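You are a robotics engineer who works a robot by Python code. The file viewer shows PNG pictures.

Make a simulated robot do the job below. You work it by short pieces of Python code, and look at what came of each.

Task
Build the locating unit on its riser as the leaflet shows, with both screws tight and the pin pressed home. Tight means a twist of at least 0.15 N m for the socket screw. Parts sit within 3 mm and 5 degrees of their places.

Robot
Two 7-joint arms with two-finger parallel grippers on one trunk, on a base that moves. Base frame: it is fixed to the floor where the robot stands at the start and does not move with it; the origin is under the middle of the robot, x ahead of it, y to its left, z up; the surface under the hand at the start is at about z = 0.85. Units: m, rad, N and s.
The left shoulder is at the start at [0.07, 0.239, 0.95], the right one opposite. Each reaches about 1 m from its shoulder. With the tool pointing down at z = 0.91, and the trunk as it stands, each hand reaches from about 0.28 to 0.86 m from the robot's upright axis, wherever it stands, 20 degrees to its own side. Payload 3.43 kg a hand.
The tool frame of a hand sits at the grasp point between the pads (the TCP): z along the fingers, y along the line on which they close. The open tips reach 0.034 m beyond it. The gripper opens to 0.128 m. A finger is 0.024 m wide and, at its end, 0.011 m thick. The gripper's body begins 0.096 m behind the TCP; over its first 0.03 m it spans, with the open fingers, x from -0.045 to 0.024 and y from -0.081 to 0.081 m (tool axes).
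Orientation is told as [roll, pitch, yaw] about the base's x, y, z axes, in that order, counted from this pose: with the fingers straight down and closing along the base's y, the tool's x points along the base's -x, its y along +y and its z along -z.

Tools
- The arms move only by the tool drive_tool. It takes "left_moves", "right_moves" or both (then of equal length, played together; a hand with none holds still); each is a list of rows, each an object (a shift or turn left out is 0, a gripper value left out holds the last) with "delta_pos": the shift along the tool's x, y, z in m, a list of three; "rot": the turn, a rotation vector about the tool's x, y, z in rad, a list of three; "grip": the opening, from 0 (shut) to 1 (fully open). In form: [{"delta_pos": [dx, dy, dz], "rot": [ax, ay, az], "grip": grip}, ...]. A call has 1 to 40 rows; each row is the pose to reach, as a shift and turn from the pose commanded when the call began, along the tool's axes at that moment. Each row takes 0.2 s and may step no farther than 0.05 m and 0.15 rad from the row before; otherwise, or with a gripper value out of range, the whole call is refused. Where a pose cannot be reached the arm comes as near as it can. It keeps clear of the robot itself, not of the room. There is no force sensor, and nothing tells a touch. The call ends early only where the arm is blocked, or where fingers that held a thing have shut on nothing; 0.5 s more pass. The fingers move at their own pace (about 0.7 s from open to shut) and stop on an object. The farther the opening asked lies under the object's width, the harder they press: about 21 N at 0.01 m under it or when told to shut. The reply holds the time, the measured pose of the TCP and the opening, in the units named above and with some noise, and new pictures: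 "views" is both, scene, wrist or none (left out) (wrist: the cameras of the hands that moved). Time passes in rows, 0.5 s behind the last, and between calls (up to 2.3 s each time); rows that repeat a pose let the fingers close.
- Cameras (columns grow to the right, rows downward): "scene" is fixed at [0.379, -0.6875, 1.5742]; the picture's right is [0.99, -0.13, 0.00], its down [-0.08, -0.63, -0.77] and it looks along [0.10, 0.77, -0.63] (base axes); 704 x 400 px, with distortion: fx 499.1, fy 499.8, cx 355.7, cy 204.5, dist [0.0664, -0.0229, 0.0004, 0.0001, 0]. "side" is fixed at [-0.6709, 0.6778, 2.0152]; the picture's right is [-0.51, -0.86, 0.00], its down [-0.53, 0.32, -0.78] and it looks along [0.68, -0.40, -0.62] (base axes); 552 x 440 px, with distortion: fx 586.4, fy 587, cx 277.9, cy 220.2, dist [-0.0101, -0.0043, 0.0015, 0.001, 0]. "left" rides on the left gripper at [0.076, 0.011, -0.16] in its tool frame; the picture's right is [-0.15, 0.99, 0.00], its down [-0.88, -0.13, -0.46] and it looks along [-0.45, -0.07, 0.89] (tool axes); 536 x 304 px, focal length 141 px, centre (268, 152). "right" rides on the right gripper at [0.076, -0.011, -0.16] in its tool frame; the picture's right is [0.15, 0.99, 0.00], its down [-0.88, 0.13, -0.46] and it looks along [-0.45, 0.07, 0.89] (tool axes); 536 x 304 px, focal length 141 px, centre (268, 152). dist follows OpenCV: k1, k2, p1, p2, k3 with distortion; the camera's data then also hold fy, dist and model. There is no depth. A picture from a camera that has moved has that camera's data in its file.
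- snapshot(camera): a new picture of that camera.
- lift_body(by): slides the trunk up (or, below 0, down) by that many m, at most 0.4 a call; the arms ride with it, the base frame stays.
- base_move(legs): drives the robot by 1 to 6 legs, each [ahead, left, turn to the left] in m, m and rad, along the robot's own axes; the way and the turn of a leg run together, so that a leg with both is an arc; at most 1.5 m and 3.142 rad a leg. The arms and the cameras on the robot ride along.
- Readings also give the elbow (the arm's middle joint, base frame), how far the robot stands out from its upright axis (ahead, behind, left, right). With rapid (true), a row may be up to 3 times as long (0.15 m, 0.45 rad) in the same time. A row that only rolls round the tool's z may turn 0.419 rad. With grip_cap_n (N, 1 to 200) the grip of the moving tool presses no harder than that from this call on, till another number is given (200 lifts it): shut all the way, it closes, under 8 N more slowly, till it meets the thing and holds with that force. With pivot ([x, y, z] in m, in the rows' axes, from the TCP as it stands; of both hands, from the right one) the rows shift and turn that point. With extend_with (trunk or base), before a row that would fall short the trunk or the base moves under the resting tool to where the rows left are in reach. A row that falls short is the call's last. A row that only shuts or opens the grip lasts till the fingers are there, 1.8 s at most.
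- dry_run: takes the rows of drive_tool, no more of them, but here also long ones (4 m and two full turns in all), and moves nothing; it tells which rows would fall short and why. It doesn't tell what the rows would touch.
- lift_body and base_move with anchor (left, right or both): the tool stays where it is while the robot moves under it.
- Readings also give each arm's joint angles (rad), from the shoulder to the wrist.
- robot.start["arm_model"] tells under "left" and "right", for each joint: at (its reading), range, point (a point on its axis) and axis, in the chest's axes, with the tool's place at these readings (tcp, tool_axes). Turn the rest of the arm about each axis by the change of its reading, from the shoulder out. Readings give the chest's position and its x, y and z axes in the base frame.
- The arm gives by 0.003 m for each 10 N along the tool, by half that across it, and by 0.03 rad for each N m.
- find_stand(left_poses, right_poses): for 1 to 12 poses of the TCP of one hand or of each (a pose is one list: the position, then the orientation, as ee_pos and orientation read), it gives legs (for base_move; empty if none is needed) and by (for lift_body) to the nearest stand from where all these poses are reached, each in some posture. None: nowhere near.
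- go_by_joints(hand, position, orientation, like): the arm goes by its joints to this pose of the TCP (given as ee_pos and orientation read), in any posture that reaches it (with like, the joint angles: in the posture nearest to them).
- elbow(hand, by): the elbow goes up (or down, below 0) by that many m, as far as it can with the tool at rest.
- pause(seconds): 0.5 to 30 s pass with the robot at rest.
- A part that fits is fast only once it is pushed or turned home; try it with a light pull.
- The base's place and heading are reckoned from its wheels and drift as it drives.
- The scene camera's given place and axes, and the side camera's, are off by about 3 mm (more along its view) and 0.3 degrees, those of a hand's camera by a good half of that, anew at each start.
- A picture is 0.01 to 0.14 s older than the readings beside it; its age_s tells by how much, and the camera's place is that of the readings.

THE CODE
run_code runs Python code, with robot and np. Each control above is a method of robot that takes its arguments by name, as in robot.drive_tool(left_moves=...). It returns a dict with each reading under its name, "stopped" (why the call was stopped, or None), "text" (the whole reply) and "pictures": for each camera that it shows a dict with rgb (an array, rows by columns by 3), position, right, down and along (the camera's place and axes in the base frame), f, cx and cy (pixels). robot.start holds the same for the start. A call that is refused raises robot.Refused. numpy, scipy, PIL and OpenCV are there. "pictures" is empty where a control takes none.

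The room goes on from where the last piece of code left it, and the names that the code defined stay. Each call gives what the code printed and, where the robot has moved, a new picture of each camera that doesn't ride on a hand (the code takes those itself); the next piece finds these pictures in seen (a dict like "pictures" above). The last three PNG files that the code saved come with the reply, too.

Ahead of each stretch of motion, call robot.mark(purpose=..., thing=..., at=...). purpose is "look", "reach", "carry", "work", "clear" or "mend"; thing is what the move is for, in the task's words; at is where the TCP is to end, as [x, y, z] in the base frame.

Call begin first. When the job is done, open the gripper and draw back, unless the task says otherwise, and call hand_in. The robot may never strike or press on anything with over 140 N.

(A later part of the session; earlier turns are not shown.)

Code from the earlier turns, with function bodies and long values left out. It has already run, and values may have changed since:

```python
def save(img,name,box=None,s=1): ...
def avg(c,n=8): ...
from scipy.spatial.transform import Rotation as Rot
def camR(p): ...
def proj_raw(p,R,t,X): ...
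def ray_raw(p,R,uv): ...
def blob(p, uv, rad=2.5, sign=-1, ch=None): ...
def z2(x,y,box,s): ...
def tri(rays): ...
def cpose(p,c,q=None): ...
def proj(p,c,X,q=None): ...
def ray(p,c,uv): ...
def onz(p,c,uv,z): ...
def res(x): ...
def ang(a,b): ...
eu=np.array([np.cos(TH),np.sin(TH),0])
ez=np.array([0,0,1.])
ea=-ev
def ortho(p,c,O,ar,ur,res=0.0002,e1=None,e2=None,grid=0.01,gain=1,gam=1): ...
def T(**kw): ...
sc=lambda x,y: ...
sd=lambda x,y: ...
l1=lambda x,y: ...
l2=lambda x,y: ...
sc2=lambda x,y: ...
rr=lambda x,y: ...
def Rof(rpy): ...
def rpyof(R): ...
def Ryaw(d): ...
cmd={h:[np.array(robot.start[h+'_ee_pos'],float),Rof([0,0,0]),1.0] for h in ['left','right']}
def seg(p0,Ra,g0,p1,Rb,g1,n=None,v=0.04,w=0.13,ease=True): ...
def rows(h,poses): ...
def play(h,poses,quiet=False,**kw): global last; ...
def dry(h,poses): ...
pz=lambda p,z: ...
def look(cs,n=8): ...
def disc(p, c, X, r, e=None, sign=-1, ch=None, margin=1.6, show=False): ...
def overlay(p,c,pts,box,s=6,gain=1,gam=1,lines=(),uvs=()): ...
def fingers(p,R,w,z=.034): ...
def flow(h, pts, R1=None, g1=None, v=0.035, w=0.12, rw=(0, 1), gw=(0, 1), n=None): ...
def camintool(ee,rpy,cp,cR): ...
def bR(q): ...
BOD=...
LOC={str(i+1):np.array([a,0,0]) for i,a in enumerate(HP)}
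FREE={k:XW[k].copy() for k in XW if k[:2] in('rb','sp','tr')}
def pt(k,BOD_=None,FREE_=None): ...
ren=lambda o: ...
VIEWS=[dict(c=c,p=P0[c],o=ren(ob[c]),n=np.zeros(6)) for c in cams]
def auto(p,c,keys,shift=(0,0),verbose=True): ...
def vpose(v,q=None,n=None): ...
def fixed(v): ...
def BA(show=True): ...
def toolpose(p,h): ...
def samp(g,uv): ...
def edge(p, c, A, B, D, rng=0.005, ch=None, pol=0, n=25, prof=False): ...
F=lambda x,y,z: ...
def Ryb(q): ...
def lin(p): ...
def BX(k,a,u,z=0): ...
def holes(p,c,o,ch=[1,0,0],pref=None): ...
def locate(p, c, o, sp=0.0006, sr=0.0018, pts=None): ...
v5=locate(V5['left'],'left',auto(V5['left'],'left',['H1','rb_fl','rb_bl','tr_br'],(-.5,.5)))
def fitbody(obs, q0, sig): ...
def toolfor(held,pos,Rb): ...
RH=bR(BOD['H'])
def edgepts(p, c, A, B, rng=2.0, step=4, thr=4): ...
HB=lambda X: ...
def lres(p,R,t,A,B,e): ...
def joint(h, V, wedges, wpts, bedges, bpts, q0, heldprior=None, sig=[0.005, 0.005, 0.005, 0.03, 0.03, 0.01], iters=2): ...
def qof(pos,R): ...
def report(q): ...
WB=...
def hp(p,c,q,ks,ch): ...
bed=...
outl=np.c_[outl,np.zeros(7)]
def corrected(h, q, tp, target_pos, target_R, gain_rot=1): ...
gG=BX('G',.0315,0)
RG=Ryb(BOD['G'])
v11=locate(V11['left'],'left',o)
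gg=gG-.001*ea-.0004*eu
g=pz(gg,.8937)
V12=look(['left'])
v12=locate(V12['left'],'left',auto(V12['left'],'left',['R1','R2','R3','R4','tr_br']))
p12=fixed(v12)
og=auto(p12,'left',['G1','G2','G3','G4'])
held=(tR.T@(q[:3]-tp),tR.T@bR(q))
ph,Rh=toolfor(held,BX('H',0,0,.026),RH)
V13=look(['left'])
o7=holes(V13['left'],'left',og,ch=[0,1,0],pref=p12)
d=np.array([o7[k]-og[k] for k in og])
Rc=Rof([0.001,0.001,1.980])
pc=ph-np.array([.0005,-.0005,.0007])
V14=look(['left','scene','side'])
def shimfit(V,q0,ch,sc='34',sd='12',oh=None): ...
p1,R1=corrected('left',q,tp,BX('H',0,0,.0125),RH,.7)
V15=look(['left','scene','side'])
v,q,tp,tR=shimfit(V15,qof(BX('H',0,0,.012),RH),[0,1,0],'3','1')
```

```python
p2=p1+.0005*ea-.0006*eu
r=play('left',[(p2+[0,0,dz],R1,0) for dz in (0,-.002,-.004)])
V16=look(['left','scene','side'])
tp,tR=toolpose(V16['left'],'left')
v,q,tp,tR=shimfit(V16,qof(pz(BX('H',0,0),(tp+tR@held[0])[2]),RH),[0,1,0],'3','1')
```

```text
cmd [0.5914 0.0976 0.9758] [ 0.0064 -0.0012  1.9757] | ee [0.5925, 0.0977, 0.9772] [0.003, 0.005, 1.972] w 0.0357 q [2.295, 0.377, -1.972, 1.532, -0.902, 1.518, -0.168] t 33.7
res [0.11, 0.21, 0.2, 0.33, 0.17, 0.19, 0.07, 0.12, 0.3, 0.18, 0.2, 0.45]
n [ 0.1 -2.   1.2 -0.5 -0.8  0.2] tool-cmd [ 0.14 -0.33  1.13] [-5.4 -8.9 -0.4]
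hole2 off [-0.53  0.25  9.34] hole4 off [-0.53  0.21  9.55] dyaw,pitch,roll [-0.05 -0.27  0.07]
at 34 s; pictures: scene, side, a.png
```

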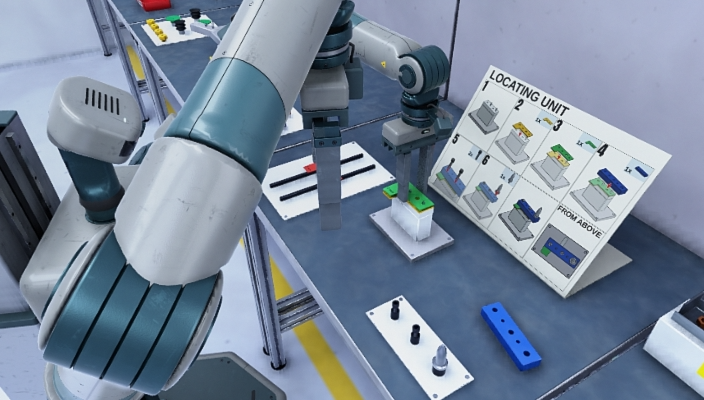

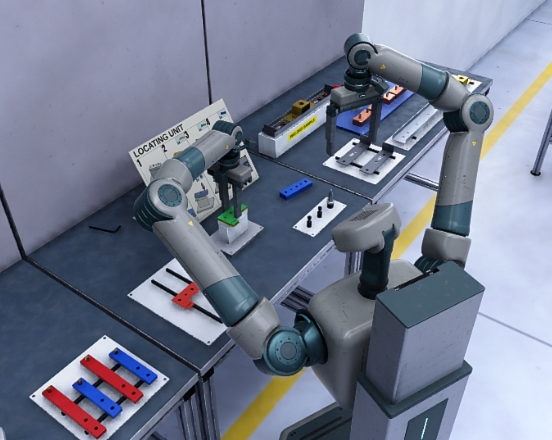

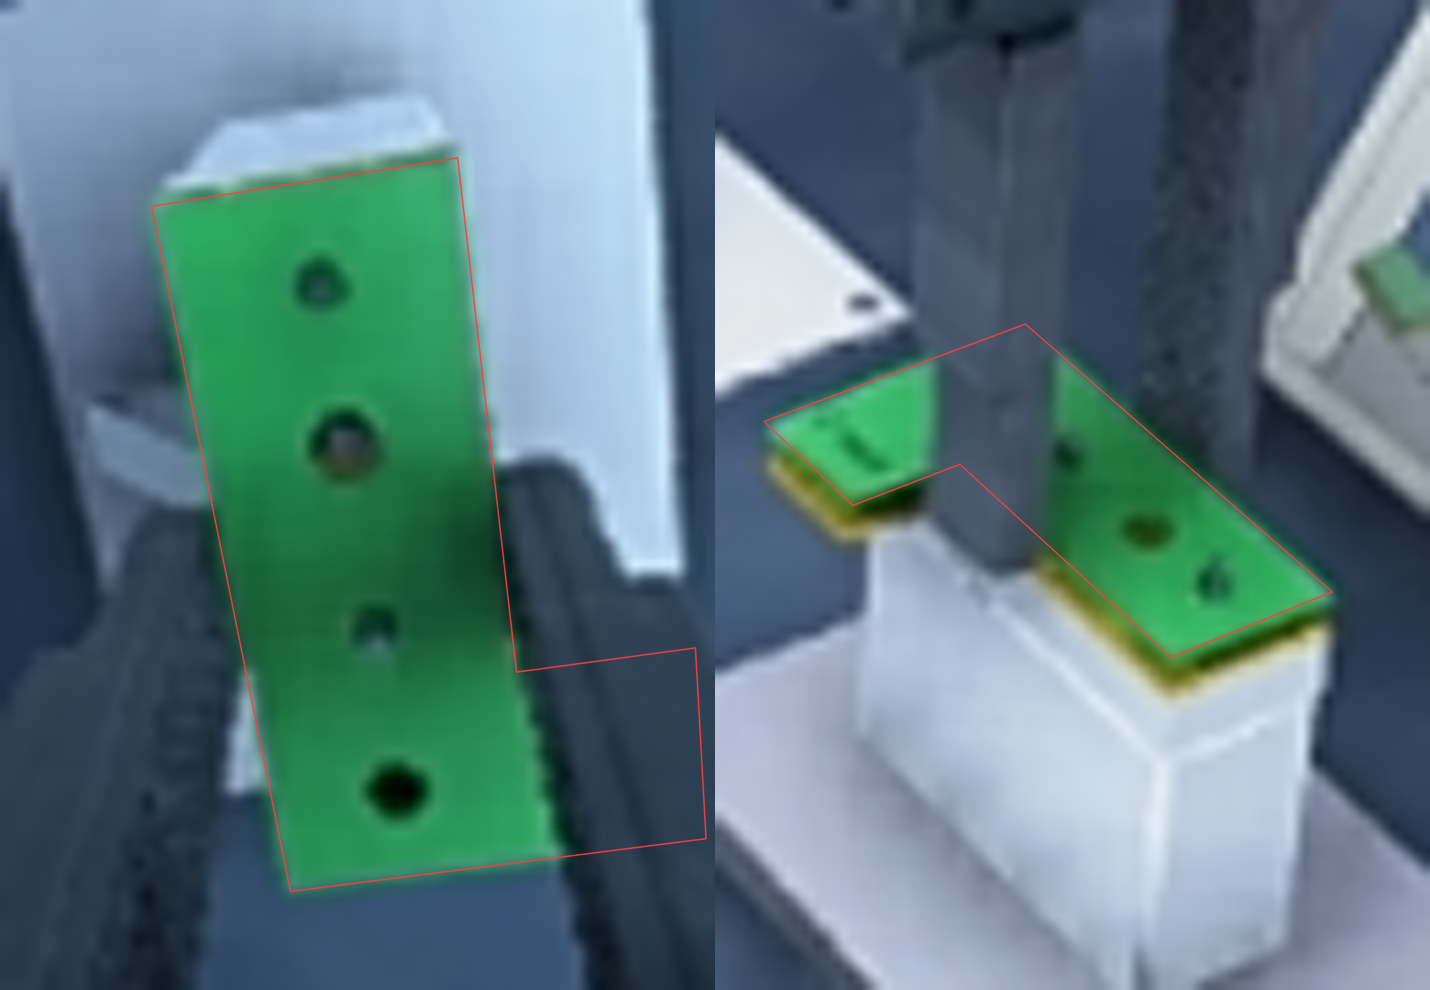

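```python
robot.mark(purpose='clear',thing='green shim',at=cmd['left'][0].tolist())
c=cmd['left'][0]+[0,0,-.001]
r=play('left',[(c,R1,0),(c,R1,.42)])
V17=look(['left','scene','side'])
O5=[BX('H',0,0,.005)+outl@RH.T]
save(np.hstack([overlay(V17['scene'],'scene',[],(378,160,443,240),11,lines=O5),overlay(V17['side'],'side',[],(205,180,270,260),11,lines=O5)]),'a.png')
q0=qof(BX('H',0,0,.005),RH)
v,q,tp,tR=joint('left',V17,WB,[],{'left':bed['left'],'scene':[((.0,.018,0),(.078,.018,0)),((-.014,-.04,0),(-.014,-.02,0))],'side':bed['side']},{'scene':hp(V17['scene'],'scene',q0,'3',[0,1,0]),'side':hp(V17['side'],'side',q0,'1',[0,1,0])},q0); report(q)
print(r['text'])
```

```text
cmd [0.5914 0.0976 0.9748] [ 0.0064 -0.0012  1.9757] | ee [0.5927, 0.0991, 0.9765] [0.005, 0.003, 1.974] w 0.0539 q [2.293, 0.379, -1.974, 1.532, -0.902, 1.518, -0.169] t 34.3
res [0.17, 0.21, 0.17, 0.09, 0.09, 0.06, 0.19, 0.17, 0.09, 0.1, 0.53]
n [-0.2  0.4  0.7 -1.  -0.5 -0.1] tool-cmd [1.01 1.05 0.87] [-5.8 -4.2 -0.8]
hole2 off [0.12 0.44 4.75] hole4 off [0.12 0.22 4.98] dyaw,pitch,roll [-0.29 -0.29  0.24]
clock: 34.3
left_ee_pos: [0.5927, 0.0991, 0.9765]
left_orientation: [0.005, 0.003, 1.974]
left_grip_width: 0.0539
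left_joint angles: [2.293, 0.379, -1.974, 1.532, -0.902, 1.518, -0.169]
left_elbow: [0.3871, 0.3705, 1.2139]
right_ee_pos: [0.4031, -0.1817, 1.2204]
right_orientation: [0.0, 0.004, -0.002]
right_grip_width: 0.1283
right_joint angles: [2.681, 0.539, -1.758, 1.492, -0.618, 2.012, -2.054]
right_elbow: [0.2453, -0.4321, 1.2895]
left joints allow a turn about the tool's z of: [2.967, -3.491]
trunk travel left (down, up): [-0.43, 0.51]
robot x, y, heading: [-0.0029, -0.0002, 0.001]
stands out: [0.663, 0.299, 0.452, 0.512]
chest position: [0.0032, -0.0007, 0.9485]
chest axes: [[1.0, 0.0002, -0.0036], [-0.0002, 1.0, 0.0003], [0.0036, -0.0003, 1.0]]
at 34 s; pictures: scene, side, a.png
```

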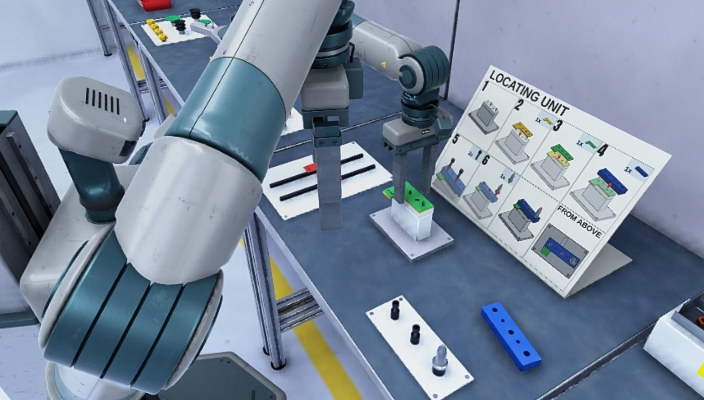

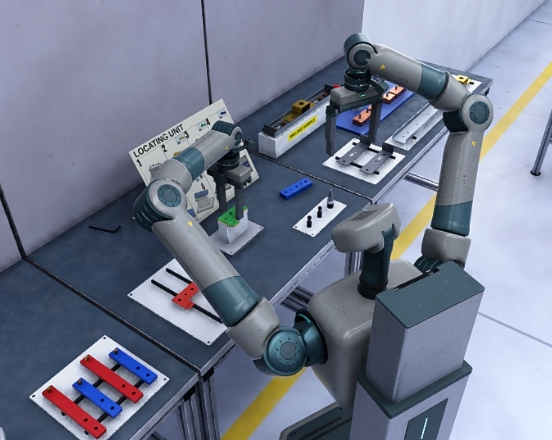

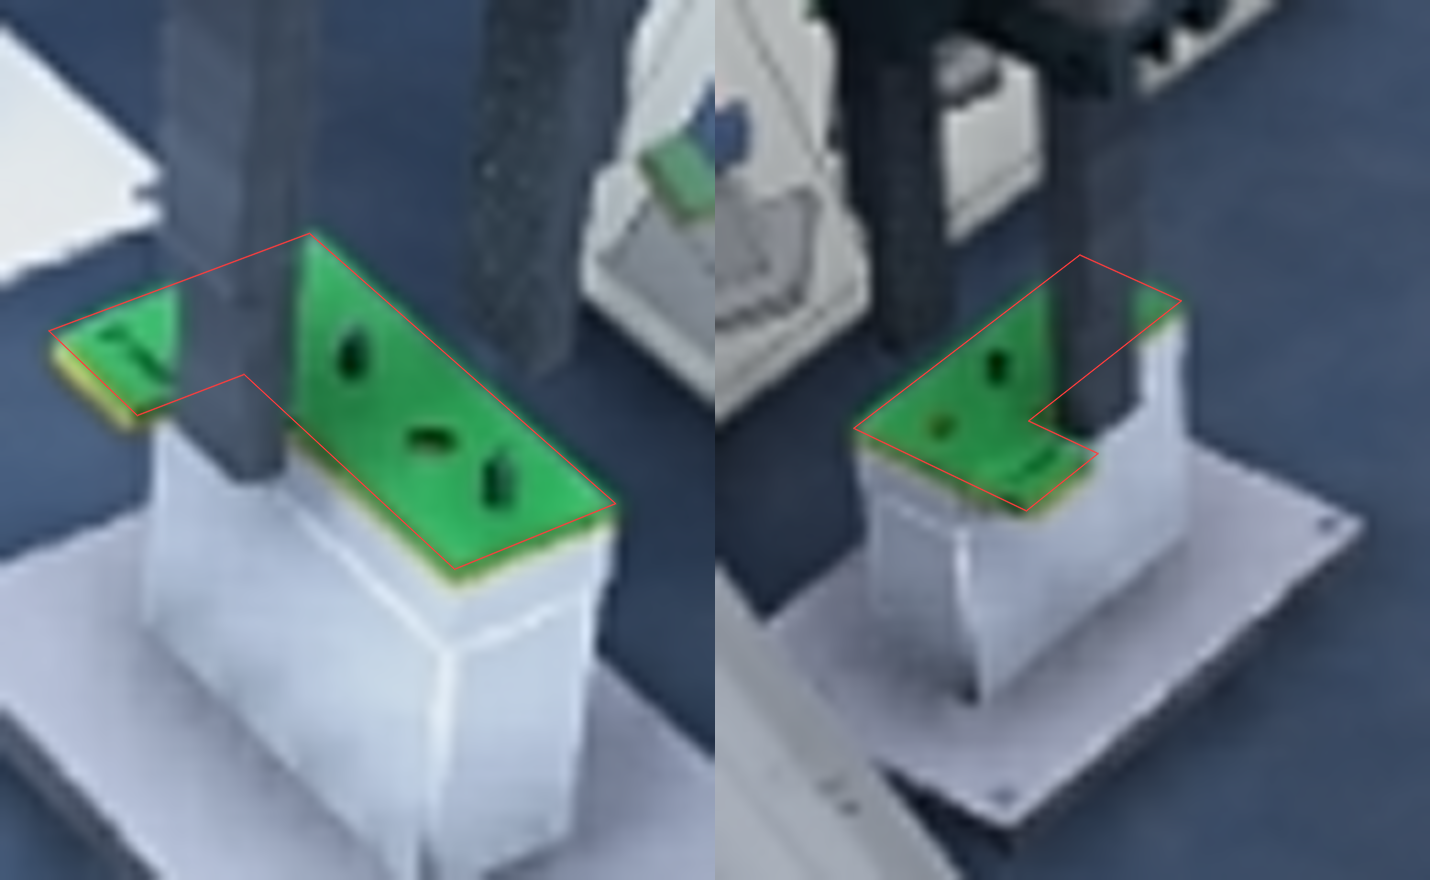

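```python
c0=cmd['left'][0].copy(); park=pz(BX('H',-.24,.01),1.005)
pl=flow('left',[pz(c0,1.0),pz(c0+(park-c0)*.25,1.015),park],Ryaw(23.5),.6,v=.042,w=.14,rw=(.15,1),gw=(.15,1))
gB=BX('B',.048,0); RB=Rof([0,0,BOD['B'][3]]); cmd['right']=[np.array([.4035,-.1808,1.2208]),Rof([0,.002,-.001]),1.0]; c0=cmd['right'][0].copy()
pr=flow('right',[pz(c0+(gB-c0)*.75,1.02),pz(gB,.92)],RB,.47,v=.042)
d1=dry('left',pl); d2=dry('right',pr+[(pz(gB,.887),RB,.47),(pz(gB,1.0),RB,.47),(pz(BX('H',.048,0),1.0),Ryaw(-66.6),.47),(pz(BX('H',0,0),1.04),Ryaw(-66.6),.47)])
print(d1['left hand would fall short'],d2['right hand would fall short'],len(pl),len(pr))
```

```text
every row is in reach
right hand would fall short: row 19, 20 (row 19: the arm would meet the other arm; short by 0.126 m and 0.087 rad; the last pose is in reach with the trunk moved by 0.4 m; with extend_with the robot looks for a place from which the rows are in reach)
Traceback (most recent call last):
  File "code29", line 7, in <module>
    print(d1['left hand would fall short'],d2['right hand would fall short'],len(pl),len(pr))
          ~~^^^^^^^^^^^^^^^^^^^^^^^^^^^^^^
KeyError: 'left hand would fall short'
at 34 s; pictures: scene, side
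```

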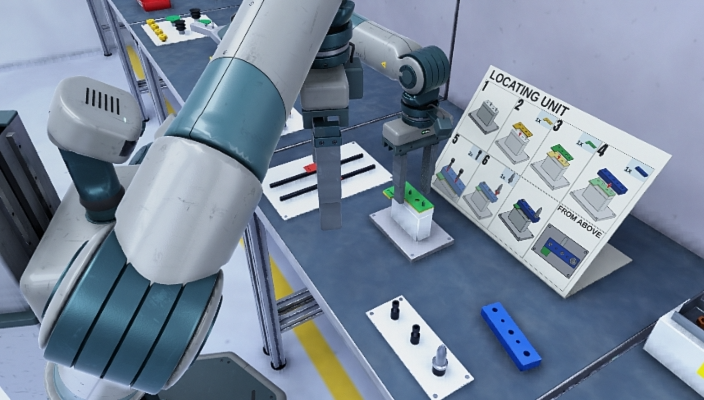

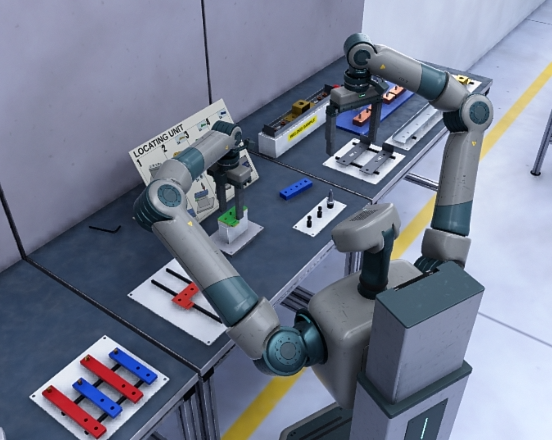

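```python
robot.mark(purpose='clear',thing='green shim',at=park.tolist())
r=play('left',pl)
d2=dry('right',pr+[(pz(gB,.887),RB,.47),(pz(gB,1.0),RB,.47),(pz(BX('H',.048,0),1.0),Ryaw(-66.6),.47),(pz(BX('H',0,0),1.045),Ryaw(-66.6),.47),(pz(BX('H',0,0),1.0),Ryaw(40),.47),(pz(BX('H',0,0),1.0),Ryaw(-100),.47),(pz(BX('H',0,0),1.0),Ryaw(-220),.47)])
V18=look(['left','scene','side','right'])
robot.mark(purpose='reach',thing='blue bar',at=pz(gB,.887).tolist())
r=play('right',pr)
V19=look(['right','scene','side','left'])
save(overlay(V19['right'],'right',[pt('B%d'%i) for i in range(1,6)]+list(FREE.values()),(0,0,536,304),2.7),'a.png')
save(overlay(V18['left'],'left',list(FREE.values()),(0,0,536,304),2.7),'b.png')
```

```text
cmd [0.4936 0.3496 1.005 ] [0.     0.     0.4102] | ee [0.4929, 0.3497, 1.0041] [-0.007, -0.004, 0.413] w 0.0767 q [2.299, 0.983, -1.733, 1.831, -1.063, 1.883, -1.831] t 39.2
right hand would fall short: row 23 (row 23: joint 6, 7 at its end (1 is at the shoulder); short by 0.001 m and 1.274 rad; another posture of the arm reaches the last pose; with extend_with the robot looks for a place from which the rows are in reach)
cmd [ 0.7022 -0.1991  0.92  ] [ 0.      0.     -1.3563] | ee [0.7011, -0.1986, 0.9209] [0.003, -0.005, -1.356] w 0.0618 q [2.192, 0.396, -2.171, 1.246, -0.935, 1.48, -1.141] t 43.5
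at 43 s; pictures: scene, side, a.png, b.png
```

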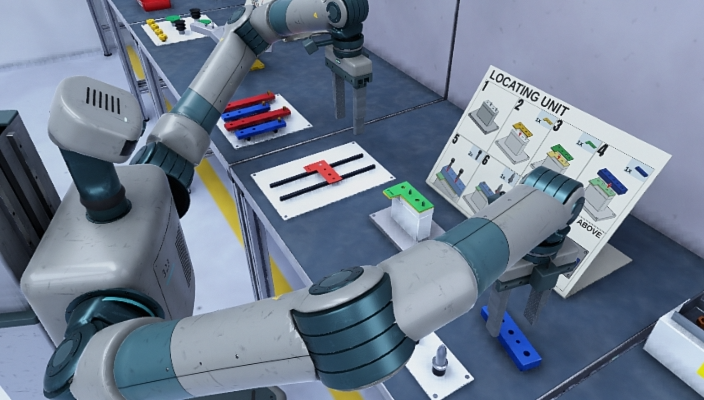

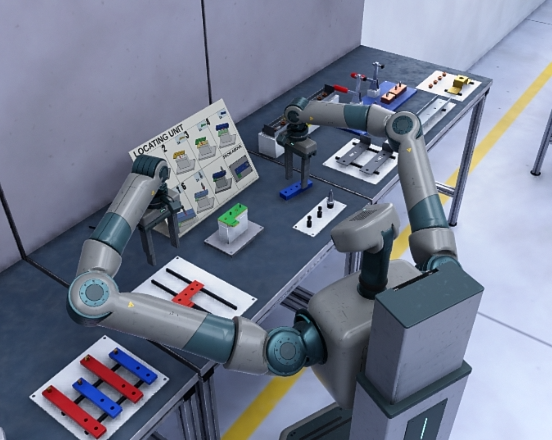

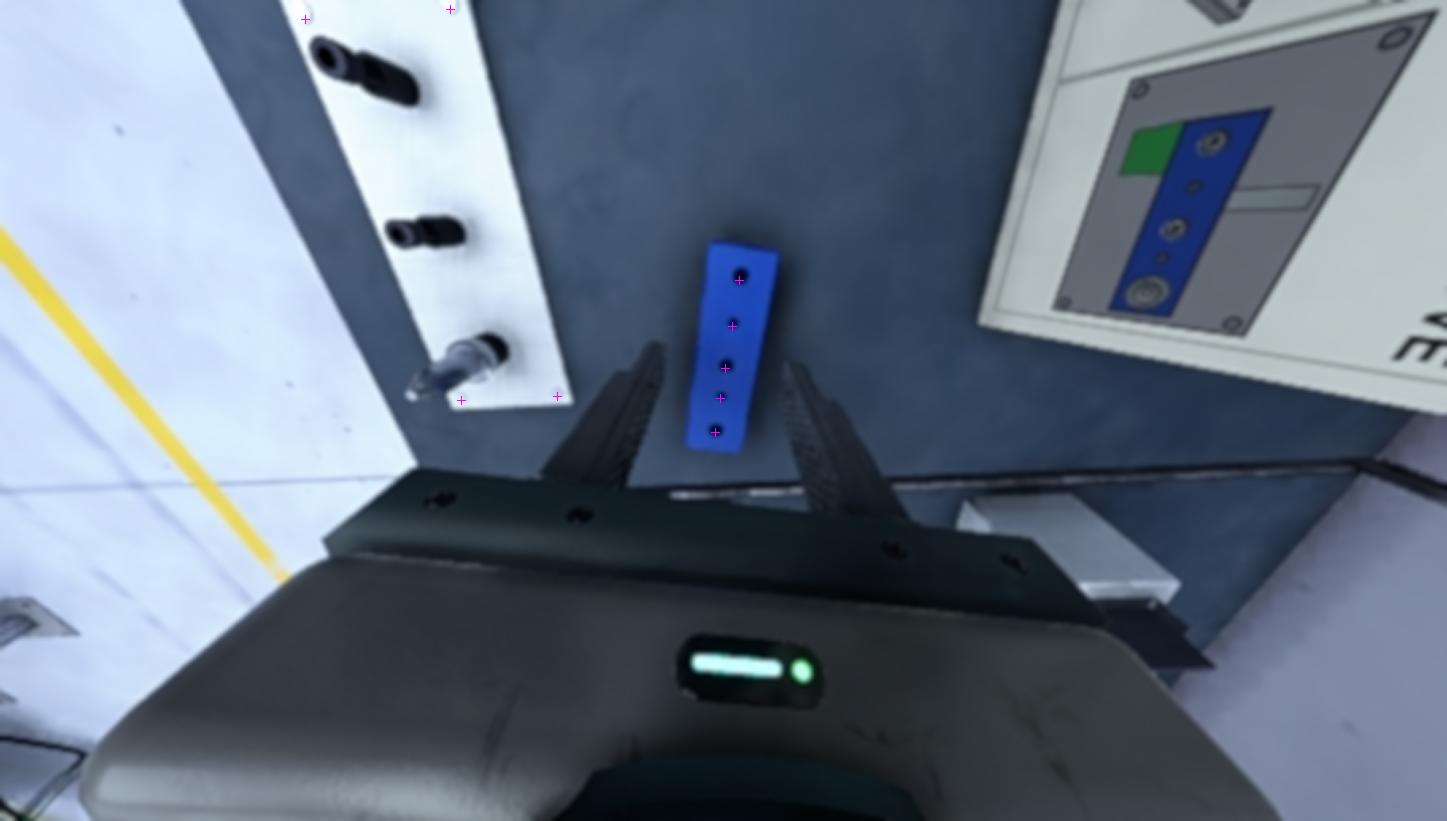

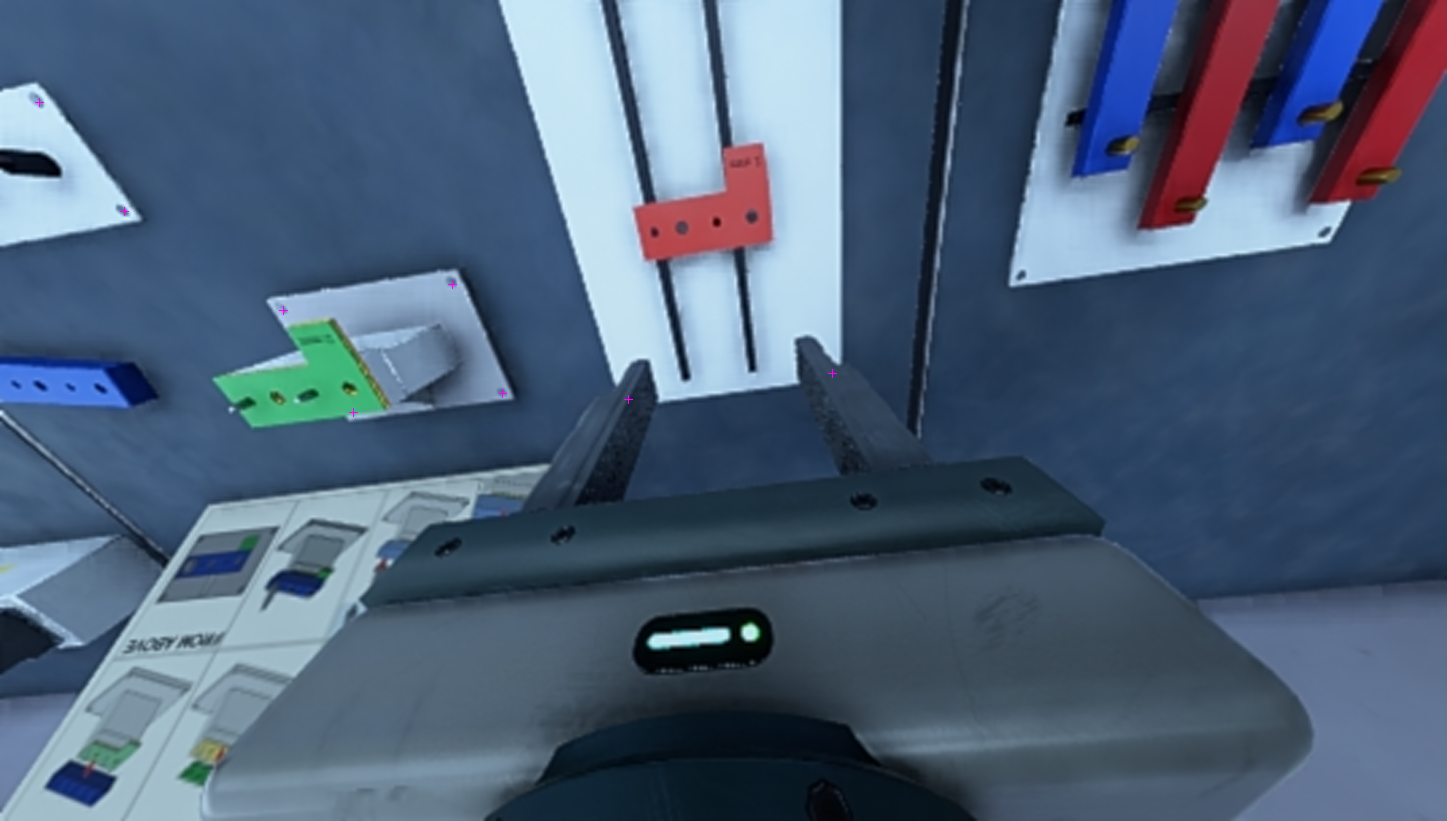

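```python
pR=V19['right']
oR={k:disc(pR,'right',pt(k),.0045 if k[-1] in '135' else .0033,e=z2(*e,(0,0),2.7),ch=[0,0,1],margin=2.5)[0] for k,e in dict(B1=(741,276),B2=(733,324),B3=(726,366),B4=(721,397),B5=(715,431)).items()}
print({k:oR[k]-proj(pR,'right',pt(k))[0] for k in oR})
VIEWS.append(dict(c='right',p=pR,o=oR,n=np.zeros(6))); v19=VIEWS[-1]
VIEWS.append(dict(c='left',p=V18['left'],o=auto(V18['left'],'left',['R1','R2','R3','R4','rb_fl','rb_bl','sp_bl','sp_fl','B1','B2','B3','B4'],(-.3,-.5)),n=np.zeros(6))); v18=VIEWS[-1]
VIEWS.append(v11); VIEWS.append(v5)
VIEWS.append(dict(c='scene',p=V19['scene'],o=auto(V19['scene'],'scene',['R1','R3','R4','tr_fl','tr_fr','tr_bl','tr_br']),n=np.zeros(6)))
BA()
p19=fixed(v19); tp,tR=toolpose(p19,'right'); print('tool-cmd',(tp-cmd['right'][0])*1000,rpyof(tR),bR(BOD['B']).T@(tp+tR[:,2]*.034-BOD['B'][:3]))
def plate(g,m=.008,dz=-.001):
    C=[FREE[g+s] for s in ('_fl','_fr','_br','_bl')]; cen=np.mean(C,0)
    C=[c+m*np.sign((c-cen)@ea)*ea+m*np.sign((c-cen)@eu)*eu+dz*ez for c in C]; return C+C[:1]
barl=np.array([(-.014,.018,0),(.11,.018,0),(.11,-.018,0),(-.014,-.018,0),(-.014,.018,0)])
save(overlay(p19,'right',[pt(k) for k in oR],(95,0,335,190),6,gam=.6,lines=[plate('sp'),BOD['B'][:3]+barl@bR(BOD['B']).T]+fingers(tp,tR,.0618)),'a.png')
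```

```text
{'B1': array([ 0.3813, -1.4979]), 'B2': array([ 0.3256, -1.3026]), 'B3': array([ 0.1801, -1.0507]), 'B4': array([ 0.2603, -1.1189]), 'B5': array([ 0.2256, -0.8395])}
R1 [ 0.05 -0.72] 7.7; R2 [ 0.02 -0.78] 4.9; R3 [-0.05 -0.81] 8.6; R4 [-0.07 -0.72] 5.5; rb_fl [-0.33 -0.8 ] 7.6; rb_bl [-0.29 -0.42] 7.5; sp_bl [-0.65 -0.53] 7.2; sp_fl [-1.01 -1.03] 7.9; B1 [-0.92 -0.33] 8.3; B2 [-1.   -0.26] 6.0; B3 [-1.07 -0.27] 8.4; B4 [-1.19 -0.28] 5.5; 
R1 [-0.92 -1.46] 12.9; R3 [-0.08  0.06] 7.9; R4 [ 0.01 -0.04] 5.8; tr_fl [0.15 0.05] 6.3; tr_fr [-0.09  0.03] 7.6; tr_bl [-0.06 -0.07] 5.4; tr_br [-0.09  0.06] 5.6; 
scene rms 0.10 {'Y3': [-0.4, -0.1]} []
side rms 0.13 {} []
left rms 0.09 {} [-0.1 -0.4  1.9 -0.3  0.2 -0.3]
right rms 0.12 {} [ 0.   0.2  0.1 -0.3  0.1 -0.1]
left rms 0.07 {} [-0.6  0.4  0.5 -0.2 -0.6  0.1]
left rms 0.05 {} [-0.4  1.2  1.3 -1.  -0.1  0. ]
left rms 0.07 {} [ 1.4 -1.6 -0.9  0.6  0.5 -0.3]
scene rms 0.07 {} []
side rms 0.11 {} []
side rms 0.07 {} []
left rms 0.04 {} [ 0.5 -0.8 -1.6  0.3  0.   0.4]
side rms 0.06 {} []
right rms 0.05 {} [-0.5  0.1  0.1 -0.  -0.3 -0. ]
left rms 0.05 {} [ 0.9  0.5  0.1  0.7  0.  -0. ]
left rms 0.06 {} [ 1.4  0.4 -0.5 -0.   0.6  0.1]
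left rms 0.03 {} [-0.2  0.1  0.6  0.2 -0.5  0. ]
scene rms 0.44 {'R1': [0.9, 1.4]} []
scene [ 0.0005 -0.0029  0.0021 -0.0017 -0.0016 -0.0021]
side [-0.0009 -0.0025  0.001  -0.0014  0.002  -0.0012]
left [-0.0045  0.0018 -0.002  -0.0007  0.0016  0.0001]
right [-0.0005 -0.0002 -0.0005 -0.0002 -0.0003  0.0028]
G [0.5155 0.3877 0.8654] [-66.3582  -0.    ]
R [0.4182 0.349  0.8645] [-66.3888   0.    ]
Y [0.3206 0.327  0.8661] [-66.6406   0.0001]
B [ 0.692  -0.1513  0.8695] [-77.6775  -0.0001]
H [0.5793 0.1258 0.9393] [-66.622   0.   ]
Yb [0.4705 0.2183 0.8557] [-67.1617   2.1354]
{'rb_fl': np.float64(0.8613), 'sp_fl': np.float64(0.8535), 'tr_fl': np.float64(0.8535)}
tool-cmd [-2.0492  0.4015  0.7028] [ 0.0011 -0.0053 -1.3576] [ 0.0482 -0.0021  0.0172]
at 43 s; pictures: a.png
```

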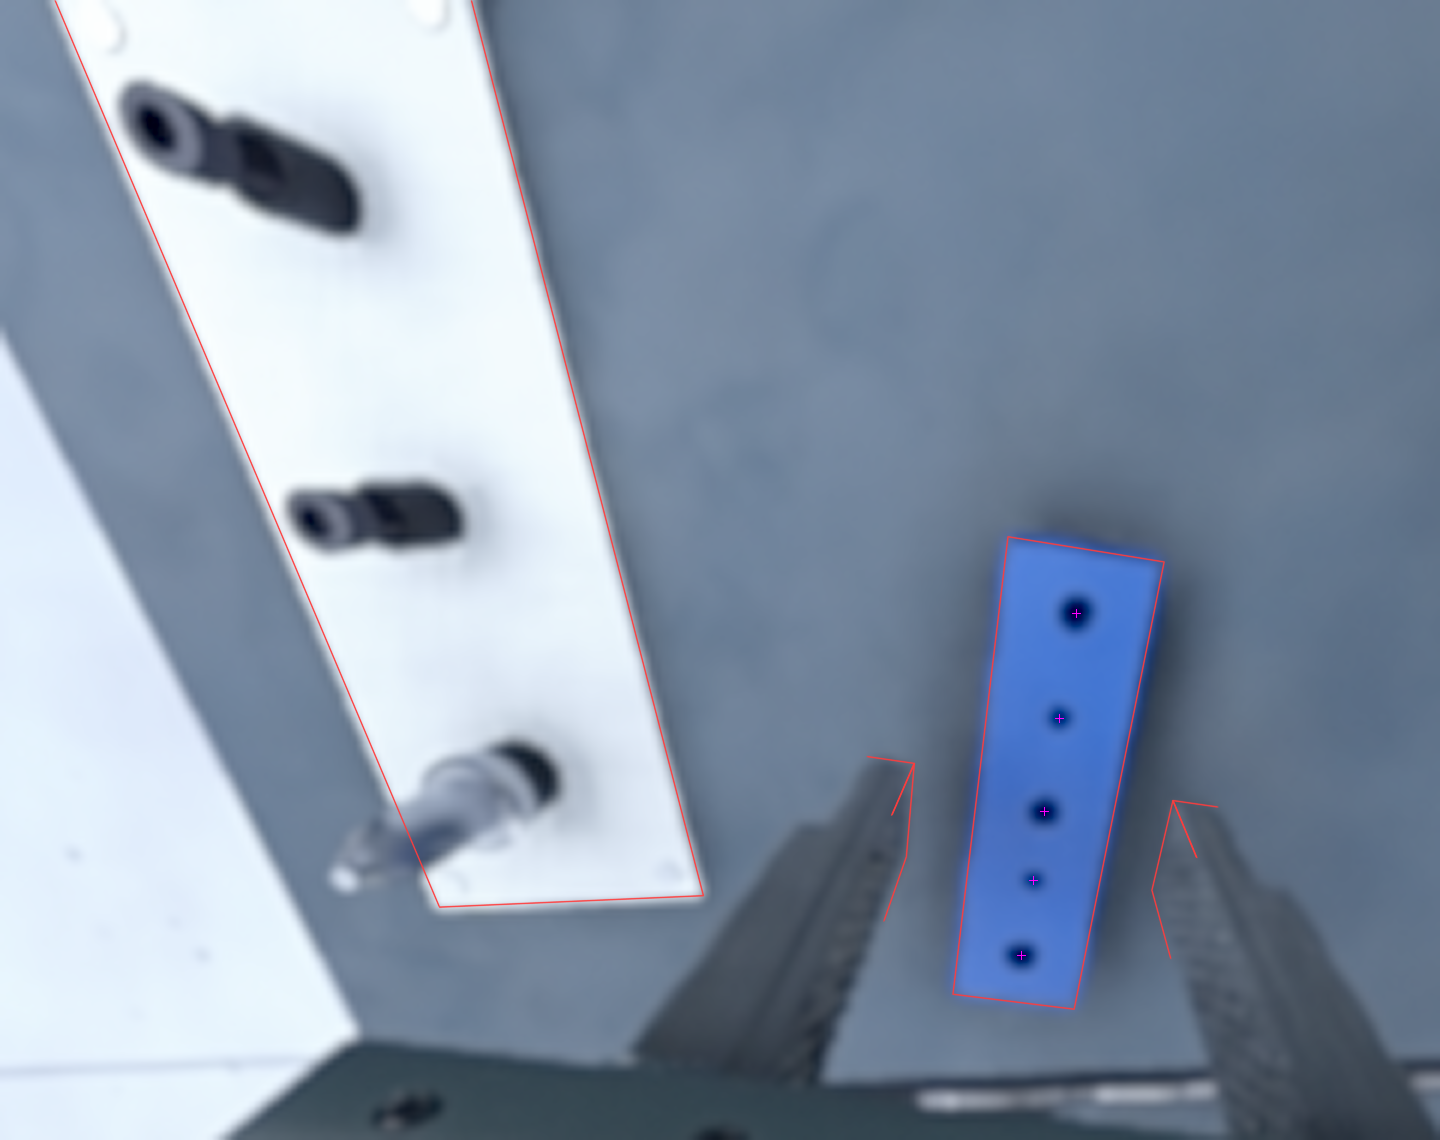

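```python
del VIEWS[-1]['o']['R1']
RH=bR(BOD['H'])
cmd['right'][0]=cmd['right'][0]+np.array([-.0015,.0004,.0007]); cmd['right'][1]=Rot.from_rotvec([.0015,-.004,0]).as_matrix()@cmd['right'][1]
gB=BX('B',.048,0); g=pz(gB,.888)
r=play('right',[(pz(gB,.911),RB,.47),(pz(gB,.9),RB,.43),(pz(gB,.892),RB,.39),(g,RB,.36),(g,RB,.28),(g,RB,0.0)])
V20=look(['right','scene','side'])
ob20={k:disc(V20['right'],'right',pt(k),.0045 if k[-1] in '135' else .0033,ch=[0,0,1],margin=2.5)[0] for k in oR}
print('scene',[disc(V20['scene'],'scene',pt(k),.004,ch=[0,0,1])[0]-disc(V19['scene'],'scene',pt(k),.004,ch=[0,0,1])[0] for k in ['B4','B5']])
v20=locate(V20['right'],'right',ob20); p20=fixed(v20); tp,tR=toolpose(p20,'right'); print(tp,rpyof(tR))
held=(tR.T@(BOD['B'][:3]-tp),tR.T@bR(BOD['B'])); print(held[0])
ph,Rh=toolfor(held,BX('H',0,0,.043),RH); print(ph,rpyof(Rh))
robot.mark(purpose='carry',thing='blue bar',at=(ph-[0,0,.018]).tolist())
r=play('right',flow('right',[pz(g,.902)],n=3))
V21=look(['right','scene','side'])
print({k:disc(dict(p20,rgb=V21['right']['rgb']),'right',pt(k),.0045 if k[-1] in '135' else .0033,ch=[0,0,1],margin=2.5)[0]-ob20[k] for k in oR})
save(np.hstack([overlay(V['right'],'right',[],(230,75,310,190),7,gam=.8) for V in (V20,V21)]),'a.png')
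```

```text
cmd [ 0.7022 -0.1982  0.888 ] [ 0.      0.     -1.3563] | ee [0.703, -0.1982, 0.8891] [-0.004, 0.005, -1.354] w 0.0359 q [2.15, 0.41, -2.171, 1.279, -0.96, 1.433, -1.124] t 45.5
scene [array([-0.3439,  0.0009]), array([-0.2137,  0.0394])]
loc res [-0.03  0.06  0.04 -0.21  0.15 -0.1  -0.03  0.32 -0.12  0.05] n [-1.8 -0.8 -0.6  0.3 -0.1  1.4]
[ 0.7023 -0.1984  0.8886] [-0.0018  0.0024 -1.3572]
[ 0.0481 -0.      0.0192]
[0.5984 0.0816 1.0014] [-0.0018  0.0024 -1.1643]
cmd [ 0.7022 -0.1982  0.902 ] [ 0.      0.     -1.3563] | ee [0.7039, -0.1986, 0.9021] [-0.003, 0.0, -1.356] w 0.0359 q [2.164, 0.405, -2.162, 1.26, -0.955, 1.461, -1.129] t 46.6
{'B1': array([-0.0281,  0.0228]), 'B2': array([-0.014 , -0.0043]), 'B3': array([-0.0196,  0.0572]), 'B4': array([0.045 , 0.0367]), 'B5': array([-0.0134,  0.0167])}
at 47 s; pictures: scene, side, a.png
```

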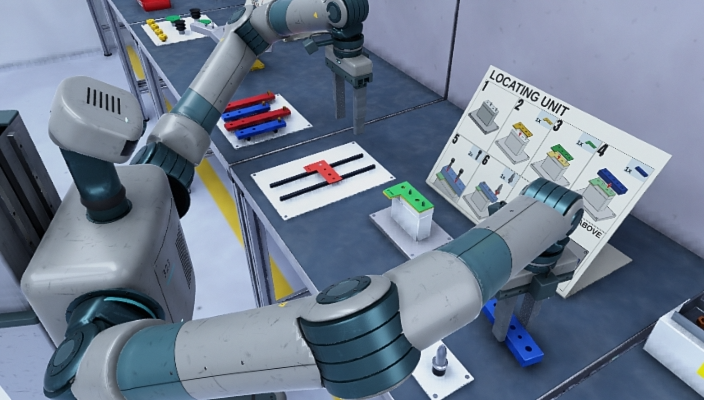

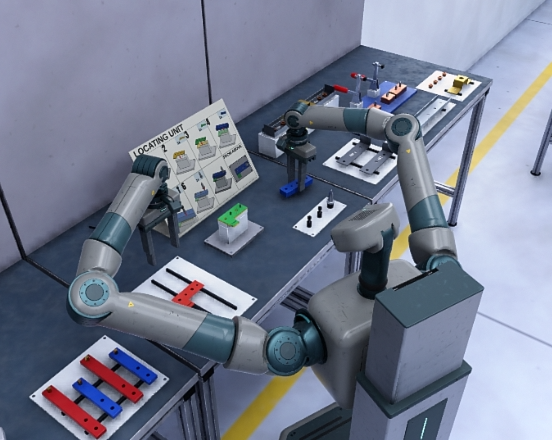

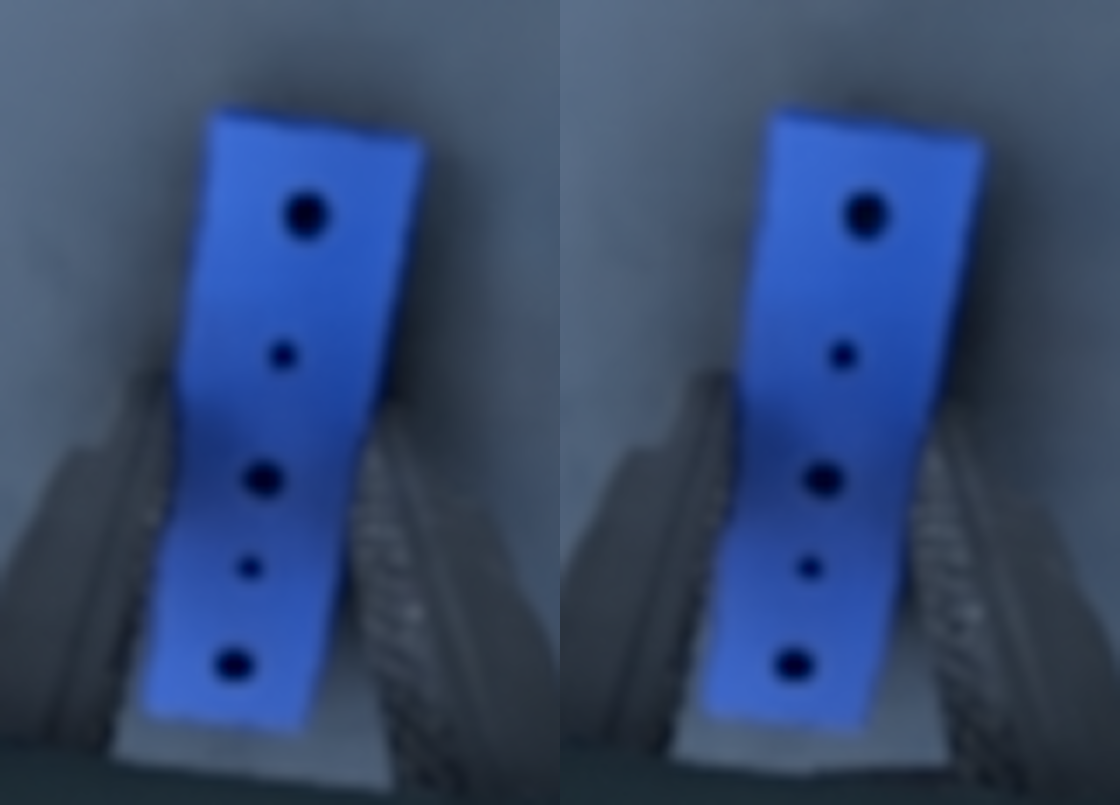

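```python
Rc=Rof([0,0,BOD['H'][3]]); pc=ph-np.array([0,0,.0005])
r=play('right',flow('right',[pz(g+(pc-g)*.14,.96),pz(g+(pc-g)*.52,pc[2]+.004),pc],Rc,v=.03))
V22=look(['right','scene','side','left'])
tp,tR=toolpose(V22['right'],'right'); q0=qof(tp+tR@held[0],tR@held[1]); BL=lambda q:q[:3]+barl@bR(q).T
def leftfix(p):
    p=dict(fixed(v18),rgb=p['rgb']); p.pop('_lin',None)
    return fixed(locate(p,'left',auto(p,'left',['R1','R2','R3','R4','rb_fl','rb_bl','sp_bl','sp_fl'],verbose=False),sp=.0007,sr=.001))
V22['left']=leftfix(V22['left'])
save(overlay(V22['right'],'right',list(FREE.values()),(130,0,430,200),4,gam=.9,lines=[BL(q0)]),'a.png')
save(np.hstack([overlay(V22['scene'],'scene',[],(378,150,453,240),10,lines=[BL(q0)]),overlay(V22['side'],'side',[],(200,175,275,265),10,lines=[BL(q0)])]),'b.png')
save(overlay(V22['left'],'left',[],(0,85,200,200),7,lines=[BL(q0)]),'c.png')
```

```text
cmd [0.5984 0.0816 1.0009] [ 0.      0.     -1.1628] | ee [0.5988, 0.0797, 1.0008] [-0.006, 0.001, -1.162] w 0.0359 q [2.292, -0.03, -1.972, 1.148, -0.75, 1.557, -0.962] t 50.2
loc res [-0.02 -0.07  0.06  0.04 -0.01  0.02 -0.06 -0.01  0.02  0.17  0.03 -0.06 -0.   -0.16 -0.01  0.08] n [-0.1  0.1  0.1  0.3  0.  -0.1]
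at 50 s; pictures: scene, side, a.png, b.png, c.png
```

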